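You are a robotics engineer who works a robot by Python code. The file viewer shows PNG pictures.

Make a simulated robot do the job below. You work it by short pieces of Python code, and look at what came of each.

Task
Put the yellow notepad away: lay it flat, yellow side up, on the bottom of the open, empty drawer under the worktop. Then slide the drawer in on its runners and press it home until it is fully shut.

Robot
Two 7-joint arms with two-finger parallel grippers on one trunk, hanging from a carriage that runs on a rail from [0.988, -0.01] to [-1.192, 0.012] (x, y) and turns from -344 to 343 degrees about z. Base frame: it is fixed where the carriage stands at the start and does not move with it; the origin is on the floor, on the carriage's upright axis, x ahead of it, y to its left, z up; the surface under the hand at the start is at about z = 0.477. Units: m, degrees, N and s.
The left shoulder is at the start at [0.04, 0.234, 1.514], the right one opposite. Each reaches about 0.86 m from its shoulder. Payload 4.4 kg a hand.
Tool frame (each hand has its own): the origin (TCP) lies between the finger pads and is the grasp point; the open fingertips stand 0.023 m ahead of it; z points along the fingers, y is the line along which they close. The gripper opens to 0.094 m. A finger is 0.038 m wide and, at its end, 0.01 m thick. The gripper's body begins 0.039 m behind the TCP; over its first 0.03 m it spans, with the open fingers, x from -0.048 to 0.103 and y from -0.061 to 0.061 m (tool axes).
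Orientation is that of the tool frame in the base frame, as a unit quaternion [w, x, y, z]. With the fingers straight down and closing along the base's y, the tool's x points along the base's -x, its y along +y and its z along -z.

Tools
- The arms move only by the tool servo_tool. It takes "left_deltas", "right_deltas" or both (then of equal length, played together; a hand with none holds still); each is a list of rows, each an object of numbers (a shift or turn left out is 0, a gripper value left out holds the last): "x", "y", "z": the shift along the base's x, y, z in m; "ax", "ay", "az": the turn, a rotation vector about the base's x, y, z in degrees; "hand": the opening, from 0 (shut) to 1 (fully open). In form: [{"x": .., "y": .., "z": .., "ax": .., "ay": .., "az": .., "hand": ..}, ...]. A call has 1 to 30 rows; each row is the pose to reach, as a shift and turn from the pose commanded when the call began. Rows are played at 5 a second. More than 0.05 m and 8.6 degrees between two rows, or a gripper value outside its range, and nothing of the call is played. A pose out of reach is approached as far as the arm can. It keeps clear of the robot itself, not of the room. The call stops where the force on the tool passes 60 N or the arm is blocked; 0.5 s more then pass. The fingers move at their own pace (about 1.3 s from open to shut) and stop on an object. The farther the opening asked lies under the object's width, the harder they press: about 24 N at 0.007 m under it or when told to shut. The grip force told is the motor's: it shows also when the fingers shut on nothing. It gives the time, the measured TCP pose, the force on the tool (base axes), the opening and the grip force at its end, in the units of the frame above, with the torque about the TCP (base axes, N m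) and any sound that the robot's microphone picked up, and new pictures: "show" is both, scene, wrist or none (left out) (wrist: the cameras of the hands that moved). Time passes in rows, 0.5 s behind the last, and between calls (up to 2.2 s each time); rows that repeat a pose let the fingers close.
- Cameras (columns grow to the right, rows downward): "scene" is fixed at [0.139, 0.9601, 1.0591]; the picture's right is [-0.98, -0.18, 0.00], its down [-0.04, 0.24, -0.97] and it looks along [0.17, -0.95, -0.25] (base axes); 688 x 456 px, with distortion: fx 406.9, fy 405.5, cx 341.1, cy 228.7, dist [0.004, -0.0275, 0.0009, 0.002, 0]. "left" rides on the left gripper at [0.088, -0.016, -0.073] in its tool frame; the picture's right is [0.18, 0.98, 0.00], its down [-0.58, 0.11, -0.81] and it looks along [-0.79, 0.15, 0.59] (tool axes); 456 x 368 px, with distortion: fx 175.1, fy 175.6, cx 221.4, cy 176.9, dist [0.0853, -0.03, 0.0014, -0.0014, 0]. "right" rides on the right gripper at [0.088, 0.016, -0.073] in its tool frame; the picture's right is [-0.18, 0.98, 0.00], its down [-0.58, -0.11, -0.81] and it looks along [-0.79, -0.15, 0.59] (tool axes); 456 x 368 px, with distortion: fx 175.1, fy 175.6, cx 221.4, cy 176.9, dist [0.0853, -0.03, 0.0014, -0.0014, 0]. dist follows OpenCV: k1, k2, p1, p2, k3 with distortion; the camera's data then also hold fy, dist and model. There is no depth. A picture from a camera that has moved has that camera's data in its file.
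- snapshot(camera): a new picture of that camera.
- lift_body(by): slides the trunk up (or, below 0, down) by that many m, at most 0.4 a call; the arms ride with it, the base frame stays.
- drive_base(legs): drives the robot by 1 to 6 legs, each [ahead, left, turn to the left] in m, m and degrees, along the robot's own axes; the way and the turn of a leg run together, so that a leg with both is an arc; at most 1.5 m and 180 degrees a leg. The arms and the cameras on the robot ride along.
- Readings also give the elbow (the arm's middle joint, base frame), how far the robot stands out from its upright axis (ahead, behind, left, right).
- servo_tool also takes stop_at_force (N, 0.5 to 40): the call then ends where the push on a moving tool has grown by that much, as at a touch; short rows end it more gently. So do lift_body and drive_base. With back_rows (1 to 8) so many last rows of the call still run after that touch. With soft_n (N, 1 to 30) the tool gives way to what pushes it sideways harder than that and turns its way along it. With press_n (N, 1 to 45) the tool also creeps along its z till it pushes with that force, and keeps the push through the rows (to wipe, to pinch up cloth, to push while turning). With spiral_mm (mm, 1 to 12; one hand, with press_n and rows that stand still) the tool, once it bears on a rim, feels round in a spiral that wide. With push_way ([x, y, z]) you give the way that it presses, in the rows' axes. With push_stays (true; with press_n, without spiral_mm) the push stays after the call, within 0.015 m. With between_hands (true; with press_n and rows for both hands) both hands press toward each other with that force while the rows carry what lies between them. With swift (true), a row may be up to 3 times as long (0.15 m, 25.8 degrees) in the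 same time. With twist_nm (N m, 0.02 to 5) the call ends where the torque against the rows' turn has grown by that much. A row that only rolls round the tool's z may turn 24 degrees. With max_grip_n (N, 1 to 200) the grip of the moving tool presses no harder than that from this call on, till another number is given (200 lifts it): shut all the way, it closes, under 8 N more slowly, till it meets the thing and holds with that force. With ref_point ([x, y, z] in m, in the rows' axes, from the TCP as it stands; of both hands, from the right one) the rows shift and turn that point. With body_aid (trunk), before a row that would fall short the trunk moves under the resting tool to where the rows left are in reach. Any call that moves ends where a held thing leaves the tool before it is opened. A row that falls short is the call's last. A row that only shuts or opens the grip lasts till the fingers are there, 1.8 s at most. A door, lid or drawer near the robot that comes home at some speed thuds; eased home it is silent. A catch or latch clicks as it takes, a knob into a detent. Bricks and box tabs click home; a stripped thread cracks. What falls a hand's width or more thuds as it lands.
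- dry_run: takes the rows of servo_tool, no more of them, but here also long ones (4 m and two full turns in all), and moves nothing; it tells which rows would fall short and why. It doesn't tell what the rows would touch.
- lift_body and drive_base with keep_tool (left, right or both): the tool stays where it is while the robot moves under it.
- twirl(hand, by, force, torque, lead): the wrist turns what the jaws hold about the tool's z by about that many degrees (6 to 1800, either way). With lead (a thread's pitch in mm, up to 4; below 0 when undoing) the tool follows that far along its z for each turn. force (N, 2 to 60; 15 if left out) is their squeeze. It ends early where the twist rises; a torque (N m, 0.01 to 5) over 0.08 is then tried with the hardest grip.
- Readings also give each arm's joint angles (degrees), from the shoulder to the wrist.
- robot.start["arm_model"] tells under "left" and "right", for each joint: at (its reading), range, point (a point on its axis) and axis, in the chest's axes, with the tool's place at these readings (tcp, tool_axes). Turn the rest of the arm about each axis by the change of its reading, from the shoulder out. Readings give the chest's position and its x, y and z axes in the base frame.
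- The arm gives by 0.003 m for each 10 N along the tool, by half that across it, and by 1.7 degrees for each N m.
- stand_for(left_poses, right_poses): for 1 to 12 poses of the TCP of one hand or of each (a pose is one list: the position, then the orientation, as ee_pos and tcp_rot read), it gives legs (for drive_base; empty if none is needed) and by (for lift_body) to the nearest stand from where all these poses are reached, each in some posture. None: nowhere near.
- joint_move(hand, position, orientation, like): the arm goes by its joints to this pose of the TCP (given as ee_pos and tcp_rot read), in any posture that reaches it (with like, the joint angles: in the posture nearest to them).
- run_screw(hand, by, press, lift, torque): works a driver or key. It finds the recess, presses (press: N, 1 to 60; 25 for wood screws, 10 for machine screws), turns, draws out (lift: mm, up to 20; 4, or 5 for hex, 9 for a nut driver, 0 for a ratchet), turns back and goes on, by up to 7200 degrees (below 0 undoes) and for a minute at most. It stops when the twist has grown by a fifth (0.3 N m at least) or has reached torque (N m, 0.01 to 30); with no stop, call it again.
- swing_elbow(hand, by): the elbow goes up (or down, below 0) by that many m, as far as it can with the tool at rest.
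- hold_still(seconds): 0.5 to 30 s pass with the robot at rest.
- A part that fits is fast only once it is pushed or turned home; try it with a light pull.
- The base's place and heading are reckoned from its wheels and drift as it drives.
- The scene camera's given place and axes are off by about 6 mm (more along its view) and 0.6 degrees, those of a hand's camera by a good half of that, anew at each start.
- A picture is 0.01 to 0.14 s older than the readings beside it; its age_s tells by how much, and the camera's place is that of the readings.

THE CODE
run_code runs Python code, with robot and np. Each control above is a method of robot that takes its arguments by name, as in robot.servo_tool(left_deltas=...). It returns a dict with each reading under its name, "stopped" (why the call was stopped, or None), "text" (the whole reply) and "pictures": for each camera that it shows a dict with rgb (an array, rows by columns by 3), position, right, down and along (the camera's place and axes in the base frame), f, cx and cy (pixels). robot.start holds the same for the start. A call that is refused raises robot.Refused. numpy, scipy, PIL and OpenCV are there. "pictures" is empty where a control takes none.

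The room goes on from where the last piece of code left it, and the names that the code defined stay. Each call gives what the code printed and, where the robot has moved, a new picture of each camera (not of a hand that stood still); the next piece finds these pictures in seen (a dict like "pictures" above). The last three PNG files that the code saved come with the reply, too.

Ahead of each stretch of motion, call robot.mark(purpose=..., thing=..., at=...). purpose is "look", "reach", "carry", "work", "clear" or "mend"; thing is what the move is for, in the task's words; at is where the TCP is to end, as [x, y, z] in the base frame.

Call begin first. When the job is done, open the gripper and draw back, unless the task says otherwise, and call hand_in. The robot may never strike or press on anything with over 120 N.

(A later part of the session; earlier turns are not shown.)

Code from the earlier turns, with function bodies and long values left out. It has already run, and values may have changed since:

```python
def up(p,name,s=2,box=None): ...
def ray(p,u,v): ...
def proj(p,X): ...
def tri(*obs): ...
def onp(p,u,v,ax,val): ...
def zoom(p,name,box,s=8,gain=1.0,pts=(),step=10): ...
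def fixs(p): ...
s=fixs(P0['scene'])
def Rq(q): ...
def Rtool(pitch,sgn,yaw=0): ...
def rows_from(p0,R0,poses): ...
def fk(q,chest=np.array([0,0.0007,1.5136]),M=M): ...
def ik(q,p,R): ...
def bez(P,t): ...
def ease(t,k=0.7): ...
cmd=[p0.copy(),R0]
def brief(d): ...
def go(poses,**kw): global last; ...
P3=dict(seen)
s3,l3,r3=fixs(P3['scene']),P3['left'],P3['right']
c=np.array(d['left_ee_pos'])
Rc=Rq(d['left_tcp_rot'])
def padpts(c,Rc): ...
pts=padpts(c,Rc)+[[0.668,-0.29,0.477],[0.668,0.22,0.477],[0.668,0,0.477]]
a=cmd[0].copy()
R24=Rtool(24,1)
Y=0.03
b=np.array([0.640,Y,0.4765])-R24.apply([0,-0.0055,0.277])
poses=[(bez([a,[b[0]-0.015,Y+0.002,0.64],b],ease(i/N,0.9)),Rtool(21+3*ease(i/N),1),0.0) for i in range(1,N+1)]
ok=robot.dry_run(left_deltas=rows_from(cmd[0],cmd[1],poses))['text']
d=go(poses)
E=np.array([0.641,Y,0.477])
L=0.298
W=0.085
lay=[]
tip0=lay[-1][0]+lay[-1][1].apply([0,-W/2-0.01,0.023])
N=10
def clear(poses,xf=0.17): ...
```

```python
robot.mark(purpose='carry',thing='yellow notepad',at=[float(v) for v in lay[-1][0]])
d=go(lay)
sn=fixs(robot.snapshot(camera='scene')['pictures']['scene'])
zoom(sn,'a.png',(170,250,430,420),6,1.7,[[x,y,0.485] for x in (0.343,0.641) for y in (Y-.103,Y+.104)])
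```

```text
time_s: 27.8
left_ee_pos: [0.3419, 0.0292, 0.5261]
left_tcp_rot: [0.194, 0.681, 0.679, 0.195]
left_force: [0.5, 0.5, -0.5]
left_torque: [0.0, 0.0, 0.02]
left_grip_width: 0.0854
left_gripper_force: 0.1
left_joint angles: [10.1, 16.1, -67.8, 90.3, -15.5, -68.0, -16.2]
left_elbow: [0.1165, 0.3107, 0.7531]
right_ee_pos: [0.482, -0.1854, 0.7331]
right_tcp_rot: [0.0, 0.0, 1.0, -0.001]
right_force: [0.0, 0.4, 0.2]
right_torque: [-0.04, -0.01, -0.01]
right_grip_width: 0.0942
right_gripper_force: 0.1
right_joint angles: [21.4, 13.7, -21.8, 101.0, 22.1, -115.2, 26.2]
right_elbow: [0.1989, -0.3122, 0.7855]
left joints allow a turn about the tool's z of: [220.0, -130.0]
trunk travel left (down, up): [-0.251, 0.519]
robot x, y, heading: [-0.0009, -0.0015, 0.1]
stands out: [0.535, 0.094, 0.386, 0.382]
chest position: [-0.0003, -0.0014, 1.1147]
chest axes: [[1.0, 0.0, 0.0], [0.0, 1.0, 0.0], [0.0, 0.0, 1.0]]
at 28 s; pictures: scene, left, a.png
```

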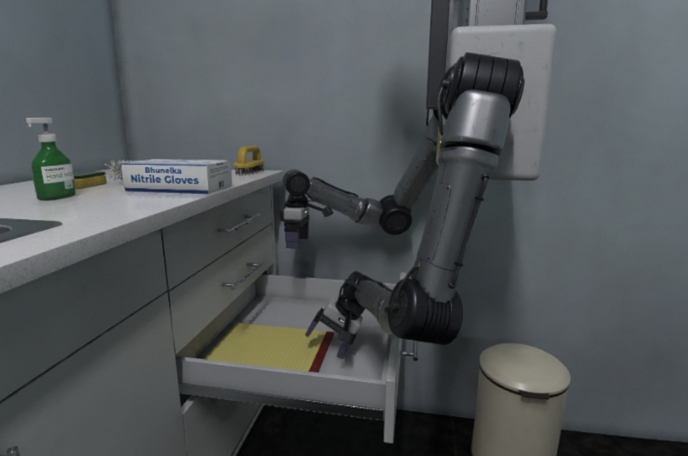

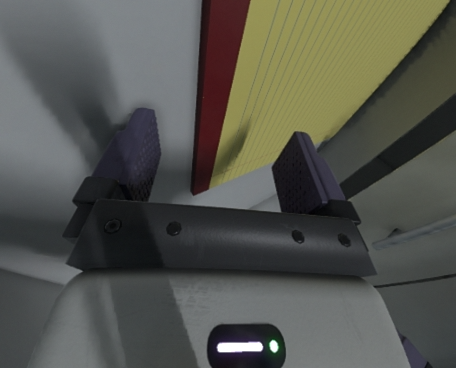

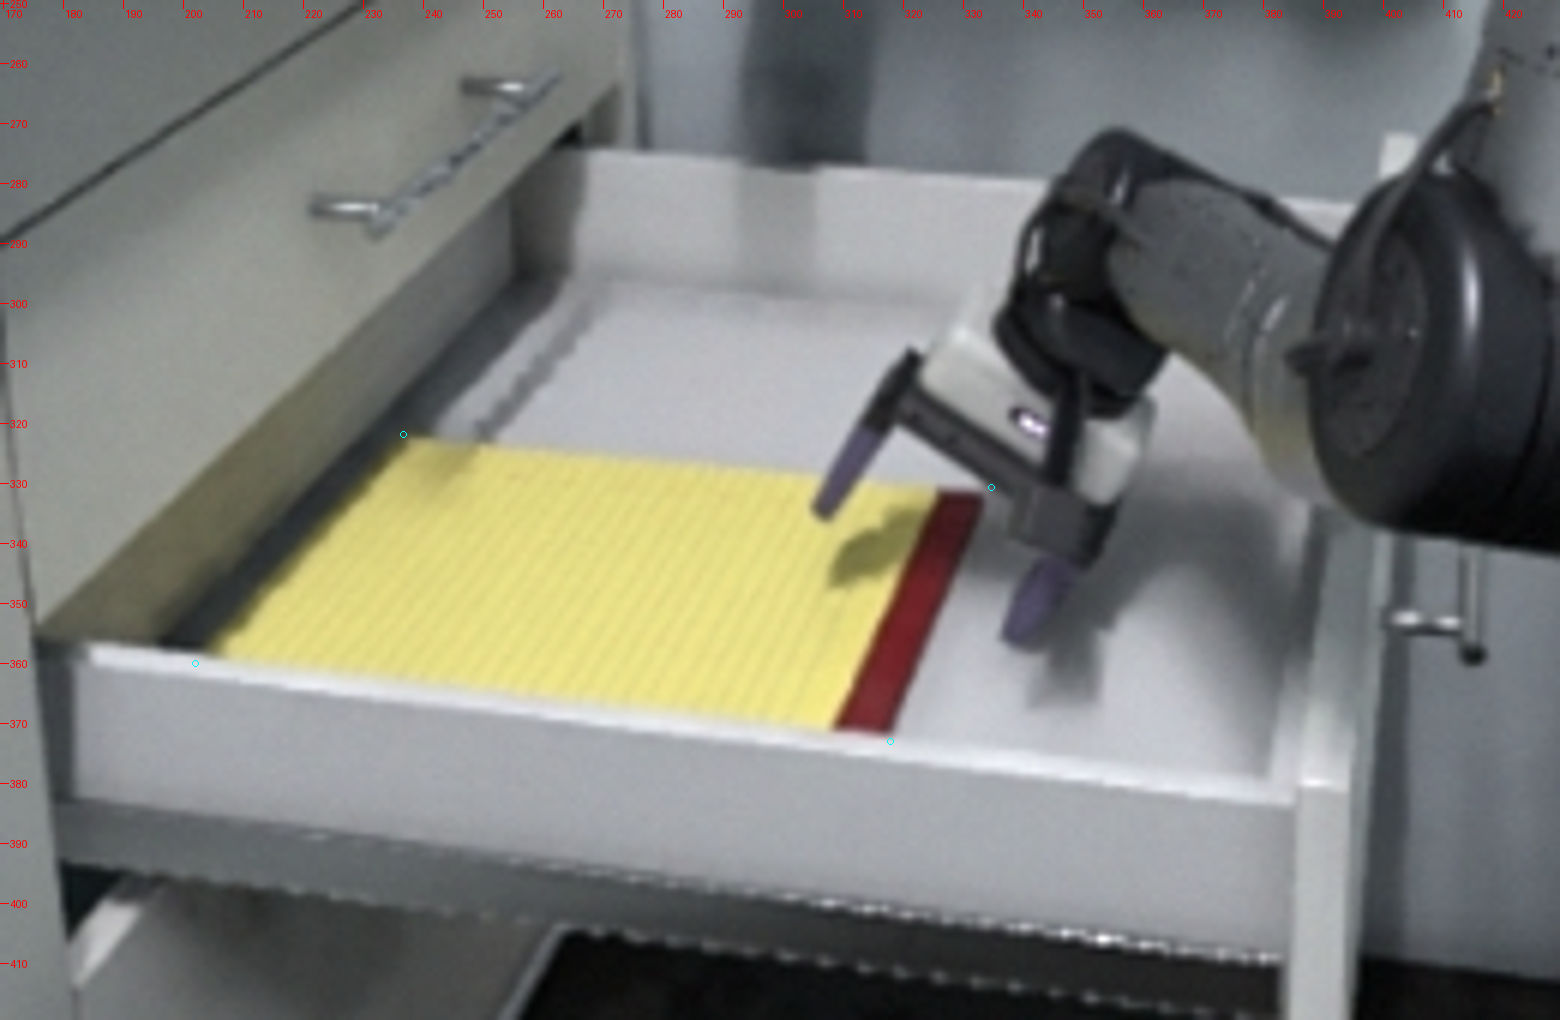

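```python
print('front',onp(s,394.7,381,1,0.266),onp(s,385.7,380.5,1,0.266),onp(s,405.5,272,1,-0.341))
a=cmd[0].copy(); b=np.array([0.112,0.105,0.548]); N=22; Rp=Rtool(22,1)
arc=[]
for i in range(1,N+1):
    t=ease(i/N,0.7)
    arc.append((bez([a,[0.32,0.035,0.68],[0.16,0.08,0.72],[0.04,0.105,0.62],b],t),Rtool(58-36*ease(np.clip((t-0.25)/0.75,0,1),0.6),1),max(0,0.9*(1-max(0,i-2)/9))))
def handpts(w):
    P=[[0,sg*(w/2+dy),z] for sg in (-1,1) for dy in (0,.013) for z in np.linspace(-.039,.023,5)]
    P+=[[0,y,z] for y in np.linspace(-.061,.061,7) for z in np.linspace(-.21,-.039,8)]
    return np.array(P)
out=[]
for k,(p,R,h) in enumerate(arc):
    X=p+R.apply(handpts(arc[max(0,k-2)][2]*.094))
    dx=np.maximum(0,np.maximum(0.157-X[:,0],X[:,0]-0.19));dz=np.maximum(0,X[:,2]-0.58)
    out.append(round(float(np.hypot(dx,dz).min()),3))
print(out)
clear(arc)
print(robot.dry_run(left_deltas=rows_from(cmd[0],cmd[1],arc+[([0.61,0.105,0.548],Rp,0)]))['text'])
```

```text
front [0.1589 0.266  0.5782] [0.1761 0.266  0.5771] [ 0.154  -0.341   0.5777]
[0.045, 0.051, 0.054, 0.056, 0.055, 0.056, 0.062, 0.055, 0.05, 0.049, 0.05, 0.048, 0.046, 0.044, 0.045, 0.044, 0.041, 0.038, 0.034, 0.029, 0.024, 0.019]
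[0.34  0.03  0.538] [0.9] [ 10.  17. -68.  93. -15. -70. -17.] elbow [0.11 0.32 0.75] wrist [0.255 0.03  0.676] clear 0.120
[0.337 0.031 0.553] [0.9] [ 10.  18. -68.  96. -15. -72. -17.] elbow [0.11 0.32 0.76] wrist [0.251 0.031 0.69 ] clear 0.130
[0.331 0.033 0.57 ] [0.8] [  9.  19. -67. 100. -15. -75. -18.] elbow [0.11 0.33 0.76] wrist [0.245 0.033 0.708] clear 0.142
[0.322 0.035 0.589] [0.7] [  9.  20. -67. 105. -15. -78. -19.] elbow [0.11 0.33 0.76] wrist [0.236 0.035 0.726] clear 0.155
[0.31  0.038 0.608] [0.6] [  8.  21. -68. 110. -15. -82. -19.] elbow [0.1  0.34 0.76] wrist [0.224 0.038 0.745] clear 0.169
[0.294 0.043 0.625] [0.5] [  7.  22. -68. 114. -16. -85. -20.] elbow [0.09 0.35 0.76] wrist [0.208 0.043 0.763] clear 0.181
[0.275 0.048 0.64 ] [0.4] [  5.  23. -69. 119. -18. -88. -19.] elbow [0.08 0.36 0.76] wrist [0.188 0.048 0.777] clear 0.190
[0.252 0.054 0.652] [0.3] [  3.  25. -71. 123. -22. -89. -19.] elbow [0.07 0.37 0.76] wrist [0.162 0.054 0.787] clear 0.200
[0.228 0.06  0.66 ] [0.2] [  0.  27. -73. 125. -27. -90. -17.] elbow [0.05 0.38 0.77] wrist [0.133 0.06  0.791] clear 0.209
[0.203 0.067 0.663] [0.1] [ -3.  28. -76. 127. -34. -90. -15.] elbow [0.03 0.39 0.77] wrist [0.101 0.067 0.789] clear 0.217
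[0.178 0.073 0.662] [0] [ -5.  30. -79. 127. -41. -89. -12.] elbow [0.01 0.4  0.77] wrist [0.069 0.073 0.782] clear 0.221
[0.155 0.08  0.657] [0] [ -8.  31. -82. 126. -49. -87.  -8.] elbow [-0.    0.4   0.78] wrist [0.038 0.08  0.77 ] clear 0.225
[0.134 0.086 0.649] [0] [-10.  33. -84. 123. -56. -86.  -3.] elbow [-0.02  0.41  0.79] wrist [0.011 0.086 0.753] clear 0.229
[0.117 0.091 0.637] [0] [-12.  33. -86. 119. -63. -85.   2.] elbow [-0.02  0.41  0.79] wrist [-0.013  0.091  0.734] clear 0.231
[0.105 0.095 0.624] [0] [-13.  33. -87. 115. -68. -85.   6.] elbow [-0.03  0.41  0.79] wrist [-0.031  0.095  0.713] clear 0.232
[0.097 0.099 0.61 ] [0] [-13.  33. -88. 111. -72. -84.  11.] elbow [-0.03  0.41  0.79] wrist [-0.043  0.099  0.691] clear 0.232
[0.093 0.101 0.596] [0] [-13.  32. -88. 106. -75. -84.  15.] elbow [-0.03  0.41  0.79] wrist [-0.051  0.101  0.671] clear 0.229
[0.093 0.103 0.583] [0] [-13.  31. -88. 102. -77. -84.  18.] elbow [-0.03  0.4   0.78] wrist [-0.053  0.103  0.653] clear 0.225
[0.096 0.104 0.571] [0] [-12.  30. -88.  99. -79. -84.  20.] elbow [-0.03  0.4   0.78] wrist [-0.051  0.104  0.637] clear 0.219
[0.102 0.105 0.561] [0] [-12.  29. -88.  97. -79. -84.  22.] elbow [-0.03  0.39  0.78] wrist [-0.047  0.105  0.624] clear 0.212
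[0.107 0.105 0.553] [0] [-11.  29. -88.  95. -79. -83.  23.] elbow [-0.02  0.39  0.78] wrist [-0.043  0.105  0.615] clear 0.206
[0.112 0.105 0.548] [0] [-11.  28. -88.  93. -79. -83.  24.] elbow [-0.02  0.39  0.78] wrist [-0.038  0.105  0.609] clear 0.200
every row is in reach
at 28 s; pictures: scene
```

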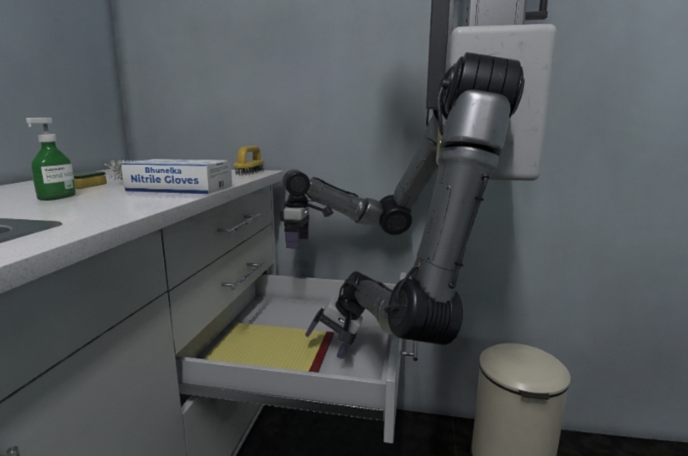

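```python
robot.mark(purpose='reach',thing='drawer',at=[0.112,0.105,0.548])
d=go(arc)
```

```text
time_s: 32.8
left_ee_pos: [0.1127, 0.1035, 0.5464]
left_tcp_rot: [0.395, 0.587, 0.586, 0.396]
left_force: [-0.8, 0.5, -0.5]
left_torque: [0.01, -0.02, 0.03]
left_grip_width: 0.0
left_gripper_force: 15.9
left_joint angles: [-10.3, 28.4, -87.5, 93.1, -79.1, -82.6, 24.2]
left_elbow: [-0.0213, 0.3848, 0.7765]
right_ee_pos: [0.4819, -0.1853, 0.7331]
right_tcp_rot: [0.0, 0.0, 1.0, -0.001]
right_force: [0.8, 0.1, 0.9]
right_torque: [0.01, 0.02, 0.02]
right_grip_width: 0.0942
right_gripper_force: 0.1
right_joint angles: [21.4, 13.7, -21.8, 101.0, 22.1, -115.2, 26.2]
right_elbow: [0.1989, -0.3122, 0.7855]
left joints allow a turn about the tool's z of: [200.0, -140.0]
trunk travel left (down, up): [-0.251, 0.519]
robot x, y, heading: [-0.0009, -0.0015, 0.1]
stands out: [0.535, 0.094, 0.453, 0.382]
chest position: [-0.0003, -0.0013, 1.1148]
chest axes: [[1.0, 0.0, 0.0], [0.0, 1.0, 0.0001], [0.0, -0.0001, 1.0]]
at 33 s; pictures: scene, left
```

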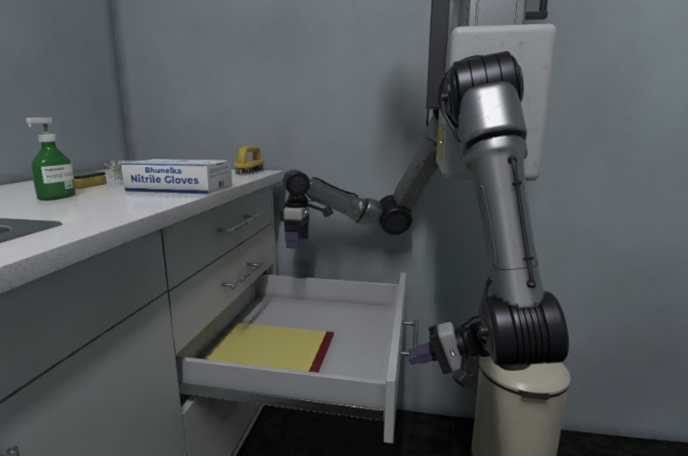

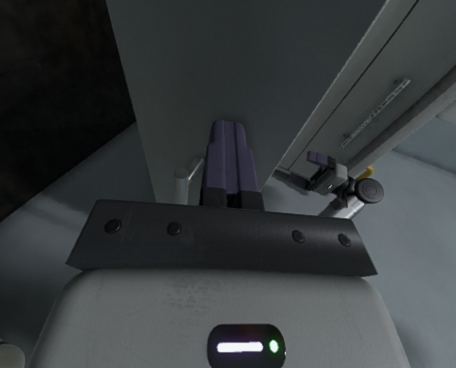

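```python
robot.mark(purpose='work',thing='drawer',at=[0.595,0.105,0.548])
v=np.interp(np.arange(30),[0,3,10,21,29],[0.005,0.007,0.021,0.021,0.005]); v*= (0.555-cmd[0][0])/v.sum()
xs=cmd[0][0]+np.cumsum(v); print(xs.round(3))
d=go([([x,0.105,0.548],Rp,0) for x in xs])
zoom(fixs(robot.snapshot(camera='scene')['pictures']['scene']),'a.png',(150,230,350,440),5,2.0)
```

```text
[0.117 0.122 0.129 0.135 0.144 0.155 0.167 0.182 0.198 0.217 0.237 0.258
 0.278 0.299 0.319 0.339 0.36  0.38  0.401 0.421 0.441 0.462 0.48  0.497
 0.511 0.524 0.535 0.543 0.55  0.555]
time_s: 39.1
left_ee_pos: [0.5522, 0.1029, 0.5478]
left_tcp_rot: [0.396, 0.588, 0.585, 0.393]
left_force: [-4.9, -3.4, 0.2]
left_torque: [-0.03, -0.02, -0.17]
left_grip_width: 0.0
left_gripper_force: 16.9
left_joint angles: [27.3, 15.2, -72.2, 61.1, -51.1, -45.6, 19.7]
left_elbow: [0.2182, 0.3066, 0.7889]
right_ee_pos: [0.4803, -0.1879, 0.7334]
right_tcp_rot: [-0.001, 0.0, 1.0, -0.001]
right_force: [-0.4, -0.1, 0.4]
right_torque: [0.0, 0.01, 0.01]
right_grip_width: 0.0942
right_gripper_force: 0.1
right_joint angles: [21.4, 13.7, -21.8, 101.1, 22.1, -115.2, 26.2]
right_elbow: [0.1989, -0.3122, 0.7855]
left joints allow a turn about the tool's z of: [230.0, -170.0]
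trunk travel left (down, up): [-0.251, 0.519]
robot x, y, heading: [-0.0009, -0.0015, 0.1]
stands out: [0.577, 0.094, 0.384, 0.383]
chest position: [-0.0017, -0.0015, 1.113]
chest axes: [[1.0, 0.0, -0.0007], [0.0, 1.0, -0.0006], [0.0007, 0.0006, 1.0]]
at 39 s; pictures: scene, left, a.png
```

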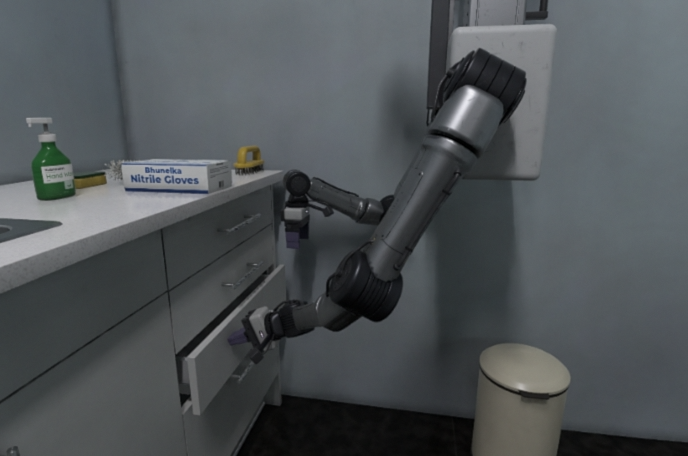

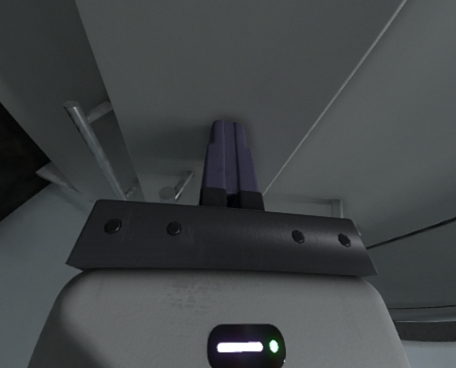

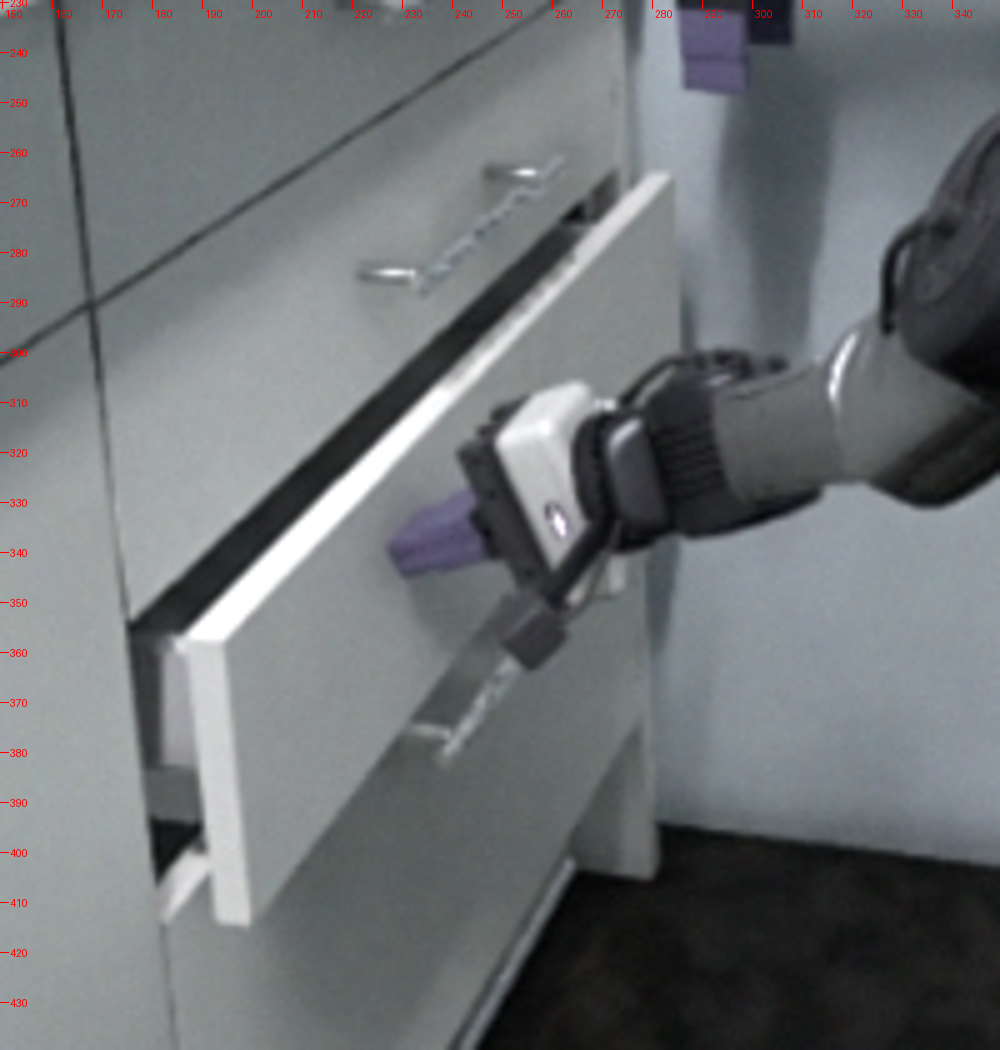

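```python
print(onp(s,194,357.5,1,0.266),onp(s,175.3,355,1,0.266))
xs=list(np.arange(0.560,0.586,0.005))+list(np.arange(0.588,0.6101,0.002))
d=go([([x,0.105,0.548],Rp,0) for x in xs],stop_at_force=20)
zoom(fixs(robot.snapshot(camera='scene')['pictures']['scene']),'a.png',(150,230,350,440),5,2.0)
```

```text
[0.5789 0.266  0.5809] [0.6222 0.266  0.5819]
time_s: 43.0
left_ee_pos: [0.5946, 0.1046, 0.5477]
left_tcp_rot: [0.397, 0.587, 0.585, 0.393]
left_force: [-6.4, 1.2, 1.7]
left_torque: [-0.01, -0.02, -0.06]
left_grip_width: 0.0
left_gripper_force: 16.0
left_joint angles: [31.3, 11.0, -71.2, 50.5, -53.1, -40.1, 23.7]
left_elbow: [0.2413, 0.2781, 0.7986]
right_ee_pos: [0.4799, -0.1866, 0.7331]
right_tcp_rot: [-0.001, 0.0, 1.0, -0.001]
right_force: [-0.5, -0.1, 0.7]
right_torque: [0.0, 0.01, 0.01]
right_grip_width: 0.0942
right_gripper_force: 0.2
right_joint angles: [21.4, 13.7, -21.8, 101.1, 22.1, -115.2, 26.2]
right_elbow: [0.1989, -0.3122, 0.7855]
left joints allow a turn about the tool's z of: [230.0, -160.0]
trunk travel left (down, up): [-0.251, 0.519]
robot x, y, heading: [-0.0008, -0.0015, 0.1]
stands out: [0.619, 0.094, 0.359, 0.382]
chest position: [-0.001, 0.001, 1.1137]
chest axes: [[1.0, -0.0001, -0.0012], [0.0001, 1.0, 0.0001], [0.0012, -0.0001, 1.0]]
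heard: click
stopped in row 17 (left hand): the force on the tool changed by as much as was asked; the commanded pose now lies on the row's line, as far along as the tool got
at 43 s; pictures: scene, left, a.png
```

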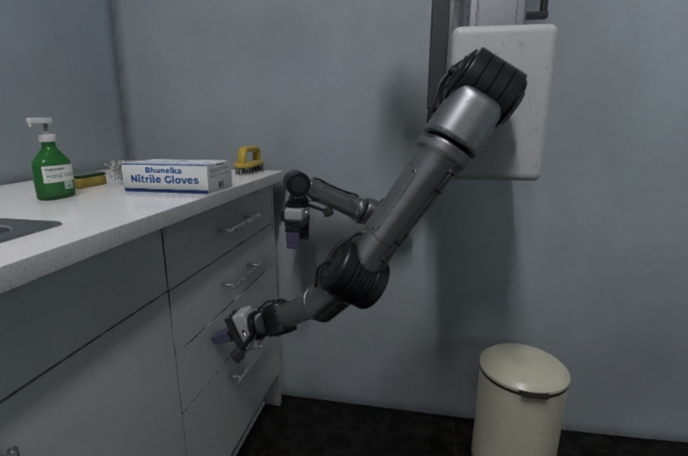

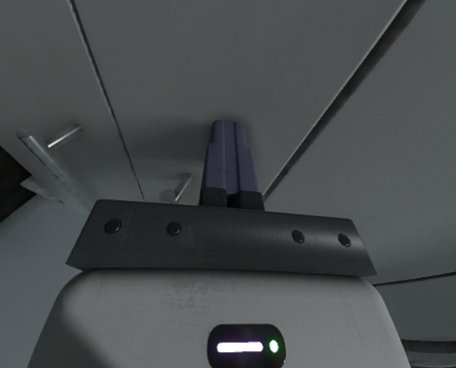

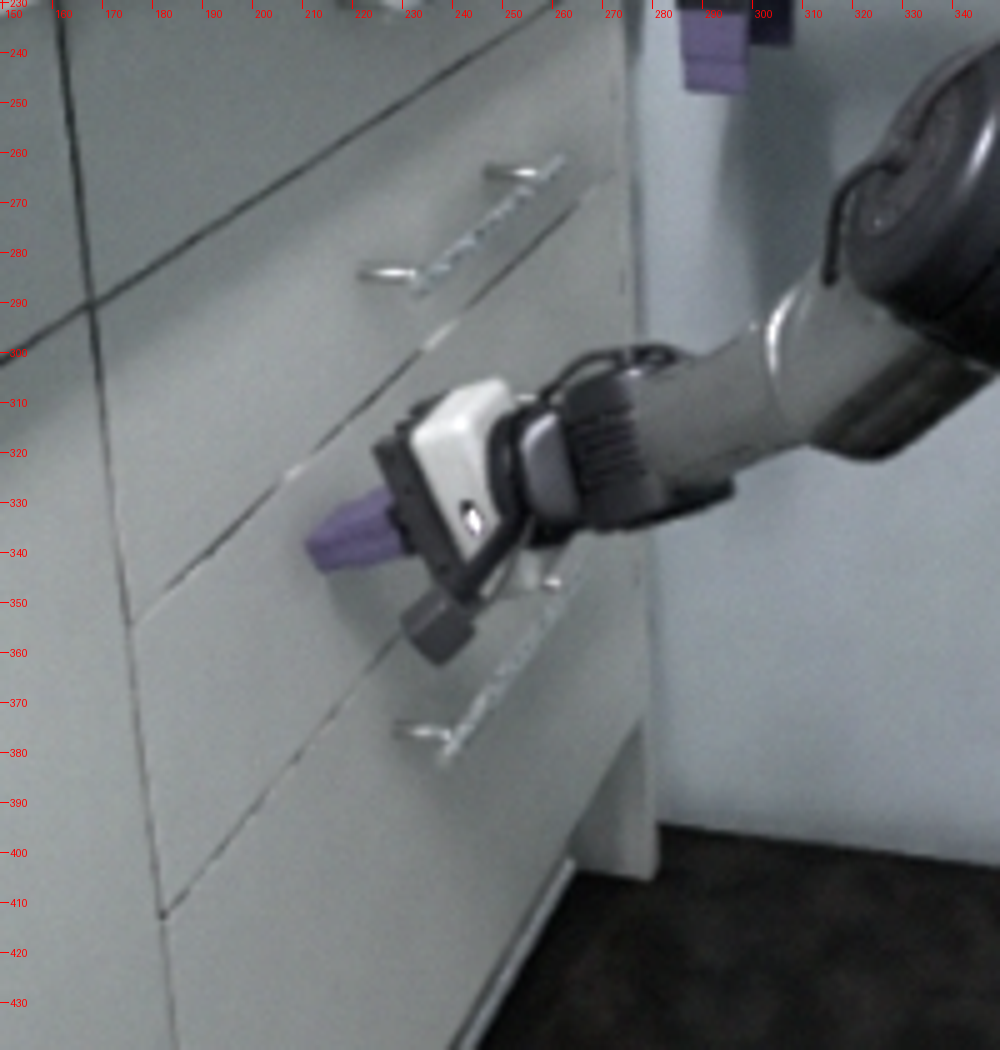

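```python
a=cmd[0].copy(); b=np.array([0.46,0.11,0.60]); N=10; Rr=cmd[1]
robot.mark(purpose='clear',thing='drawer',at=[0.46,0.11,0.60])
d=go([(bez([a,a+[-0.07,0,0.01],b],ease(i/N)),Rr,float(np.clip((i-2)/7,0,1))) for i in range(1,N+1)])
zoom(fixs(robot.snapshot(camera='scene')['pictures']['scene']),'a.png',(150,200,320,440),5,2.0)
zoom(robot.snapshot(camera='right')['pictures']['right'],'b.png',(100,30,456,200),4,1.8)
```

```text
time_s: 45.4
left_ee_pos: [0.4638, 0.1111, 0.6003]
left_tcp_rot: [0.395, 0.586, 0.588, 0.394]
left_force: [-0.9, 0.5, -0.6]
left_torque: [-0.02, 0.0, 0.04]
left_grip_width: 0.0941
left_gripper_force: 0.0
left_joint angles: [18.5, 26.0, -71.1, 89.3, -47.2, -58.5, 7.7]
left_elbow: [0.1589, 0.3697, 0.787]
right_ee_pos: [0.4818, -0.1862, 0.7338]
right_tcp_rot: [0.0, 0.0, 1.0, -0.001]
right_force: [-0.2, -1.3, 0.4]
right_torque: [-0.01, -0.02, 0.0]
right_grip_width: 0.0942
right_gripper_force: 0.1
right_joint angles: [21.4, 13.7, -21.8, 101.1, 22.1, -115.2, 26.2]
right_elbow: [0.1989, -0.3122, 0.7855]
left joints allow a turn about the tool's z of: [230.0, -220.0]
trunk travel left (down, up): [-0.251, 0.519]
robot x, y, heading: [-0.0009, -0.0015, 0.1]
stands out: [0.534, 0.094, 0.45, 0.382]
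chest position: [-0.0017, -0.0002, 1.1147]
chest axes: [[1.0, 0.0, -0.0001], [0.0, 1.0, 0.0], [0.0001, 0.0, 1.0]]
at 45 s; pictures: scene, left, a.png, b.png
```

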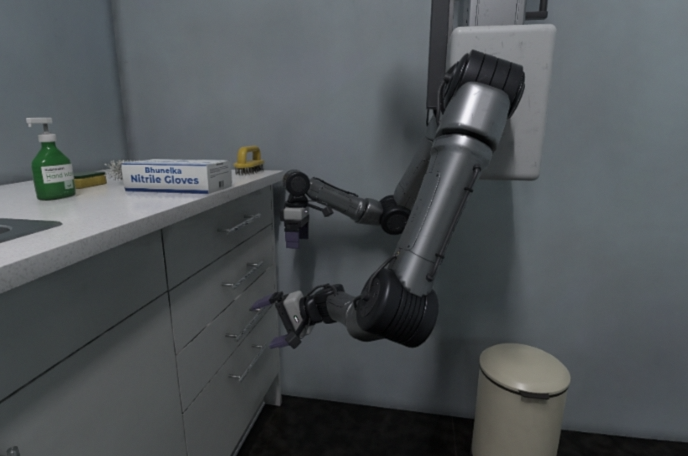

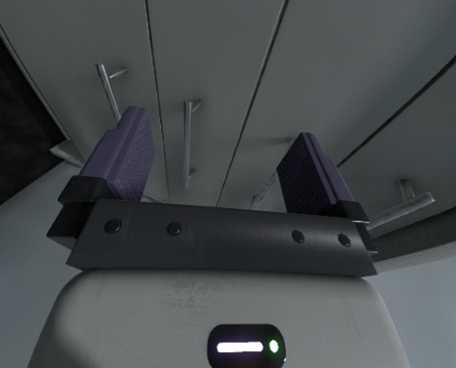

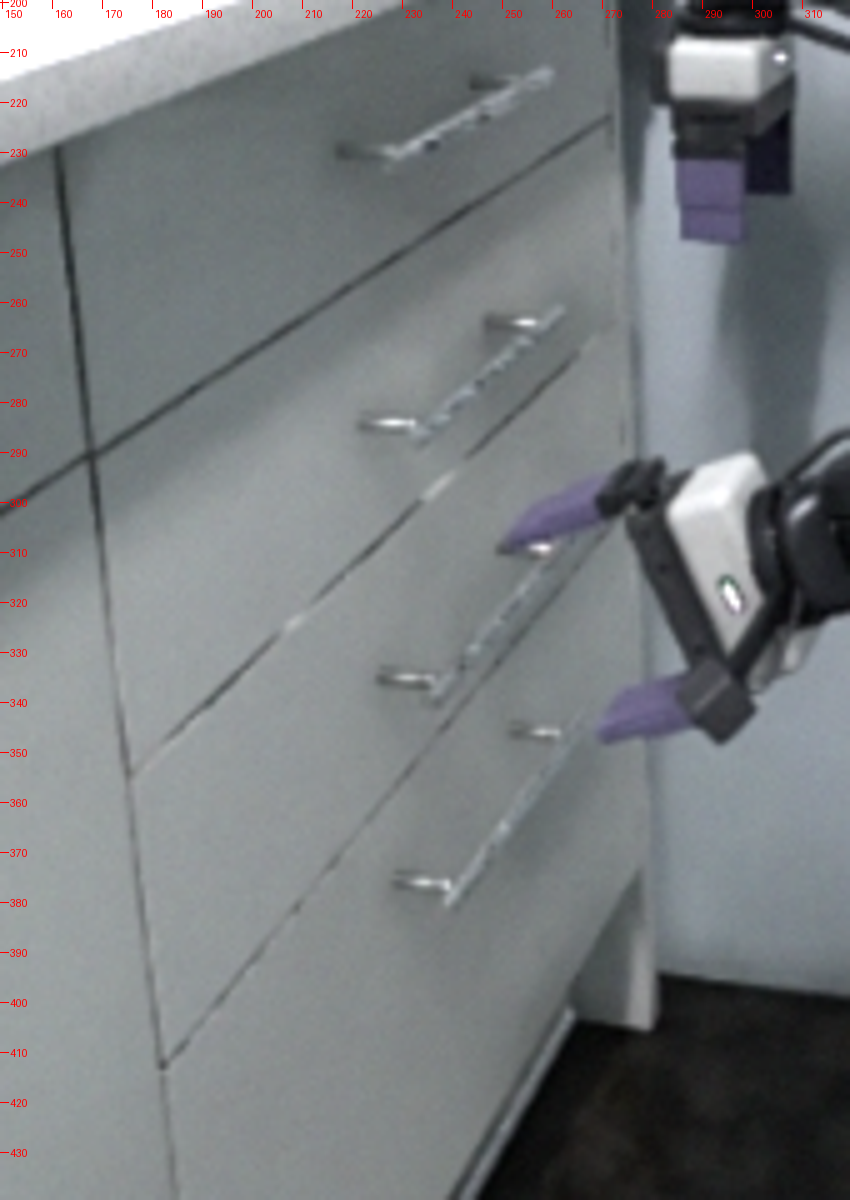

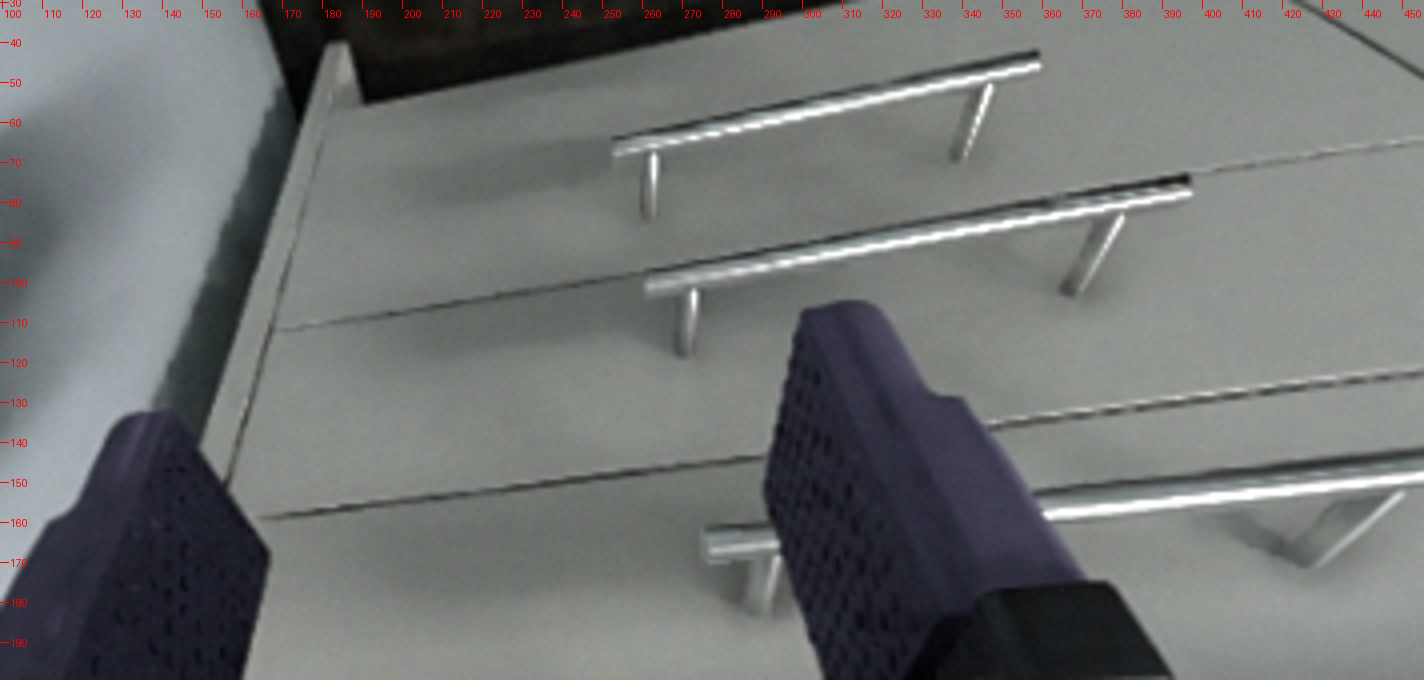

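Request:
hand_in()

```text
Handed in.
```

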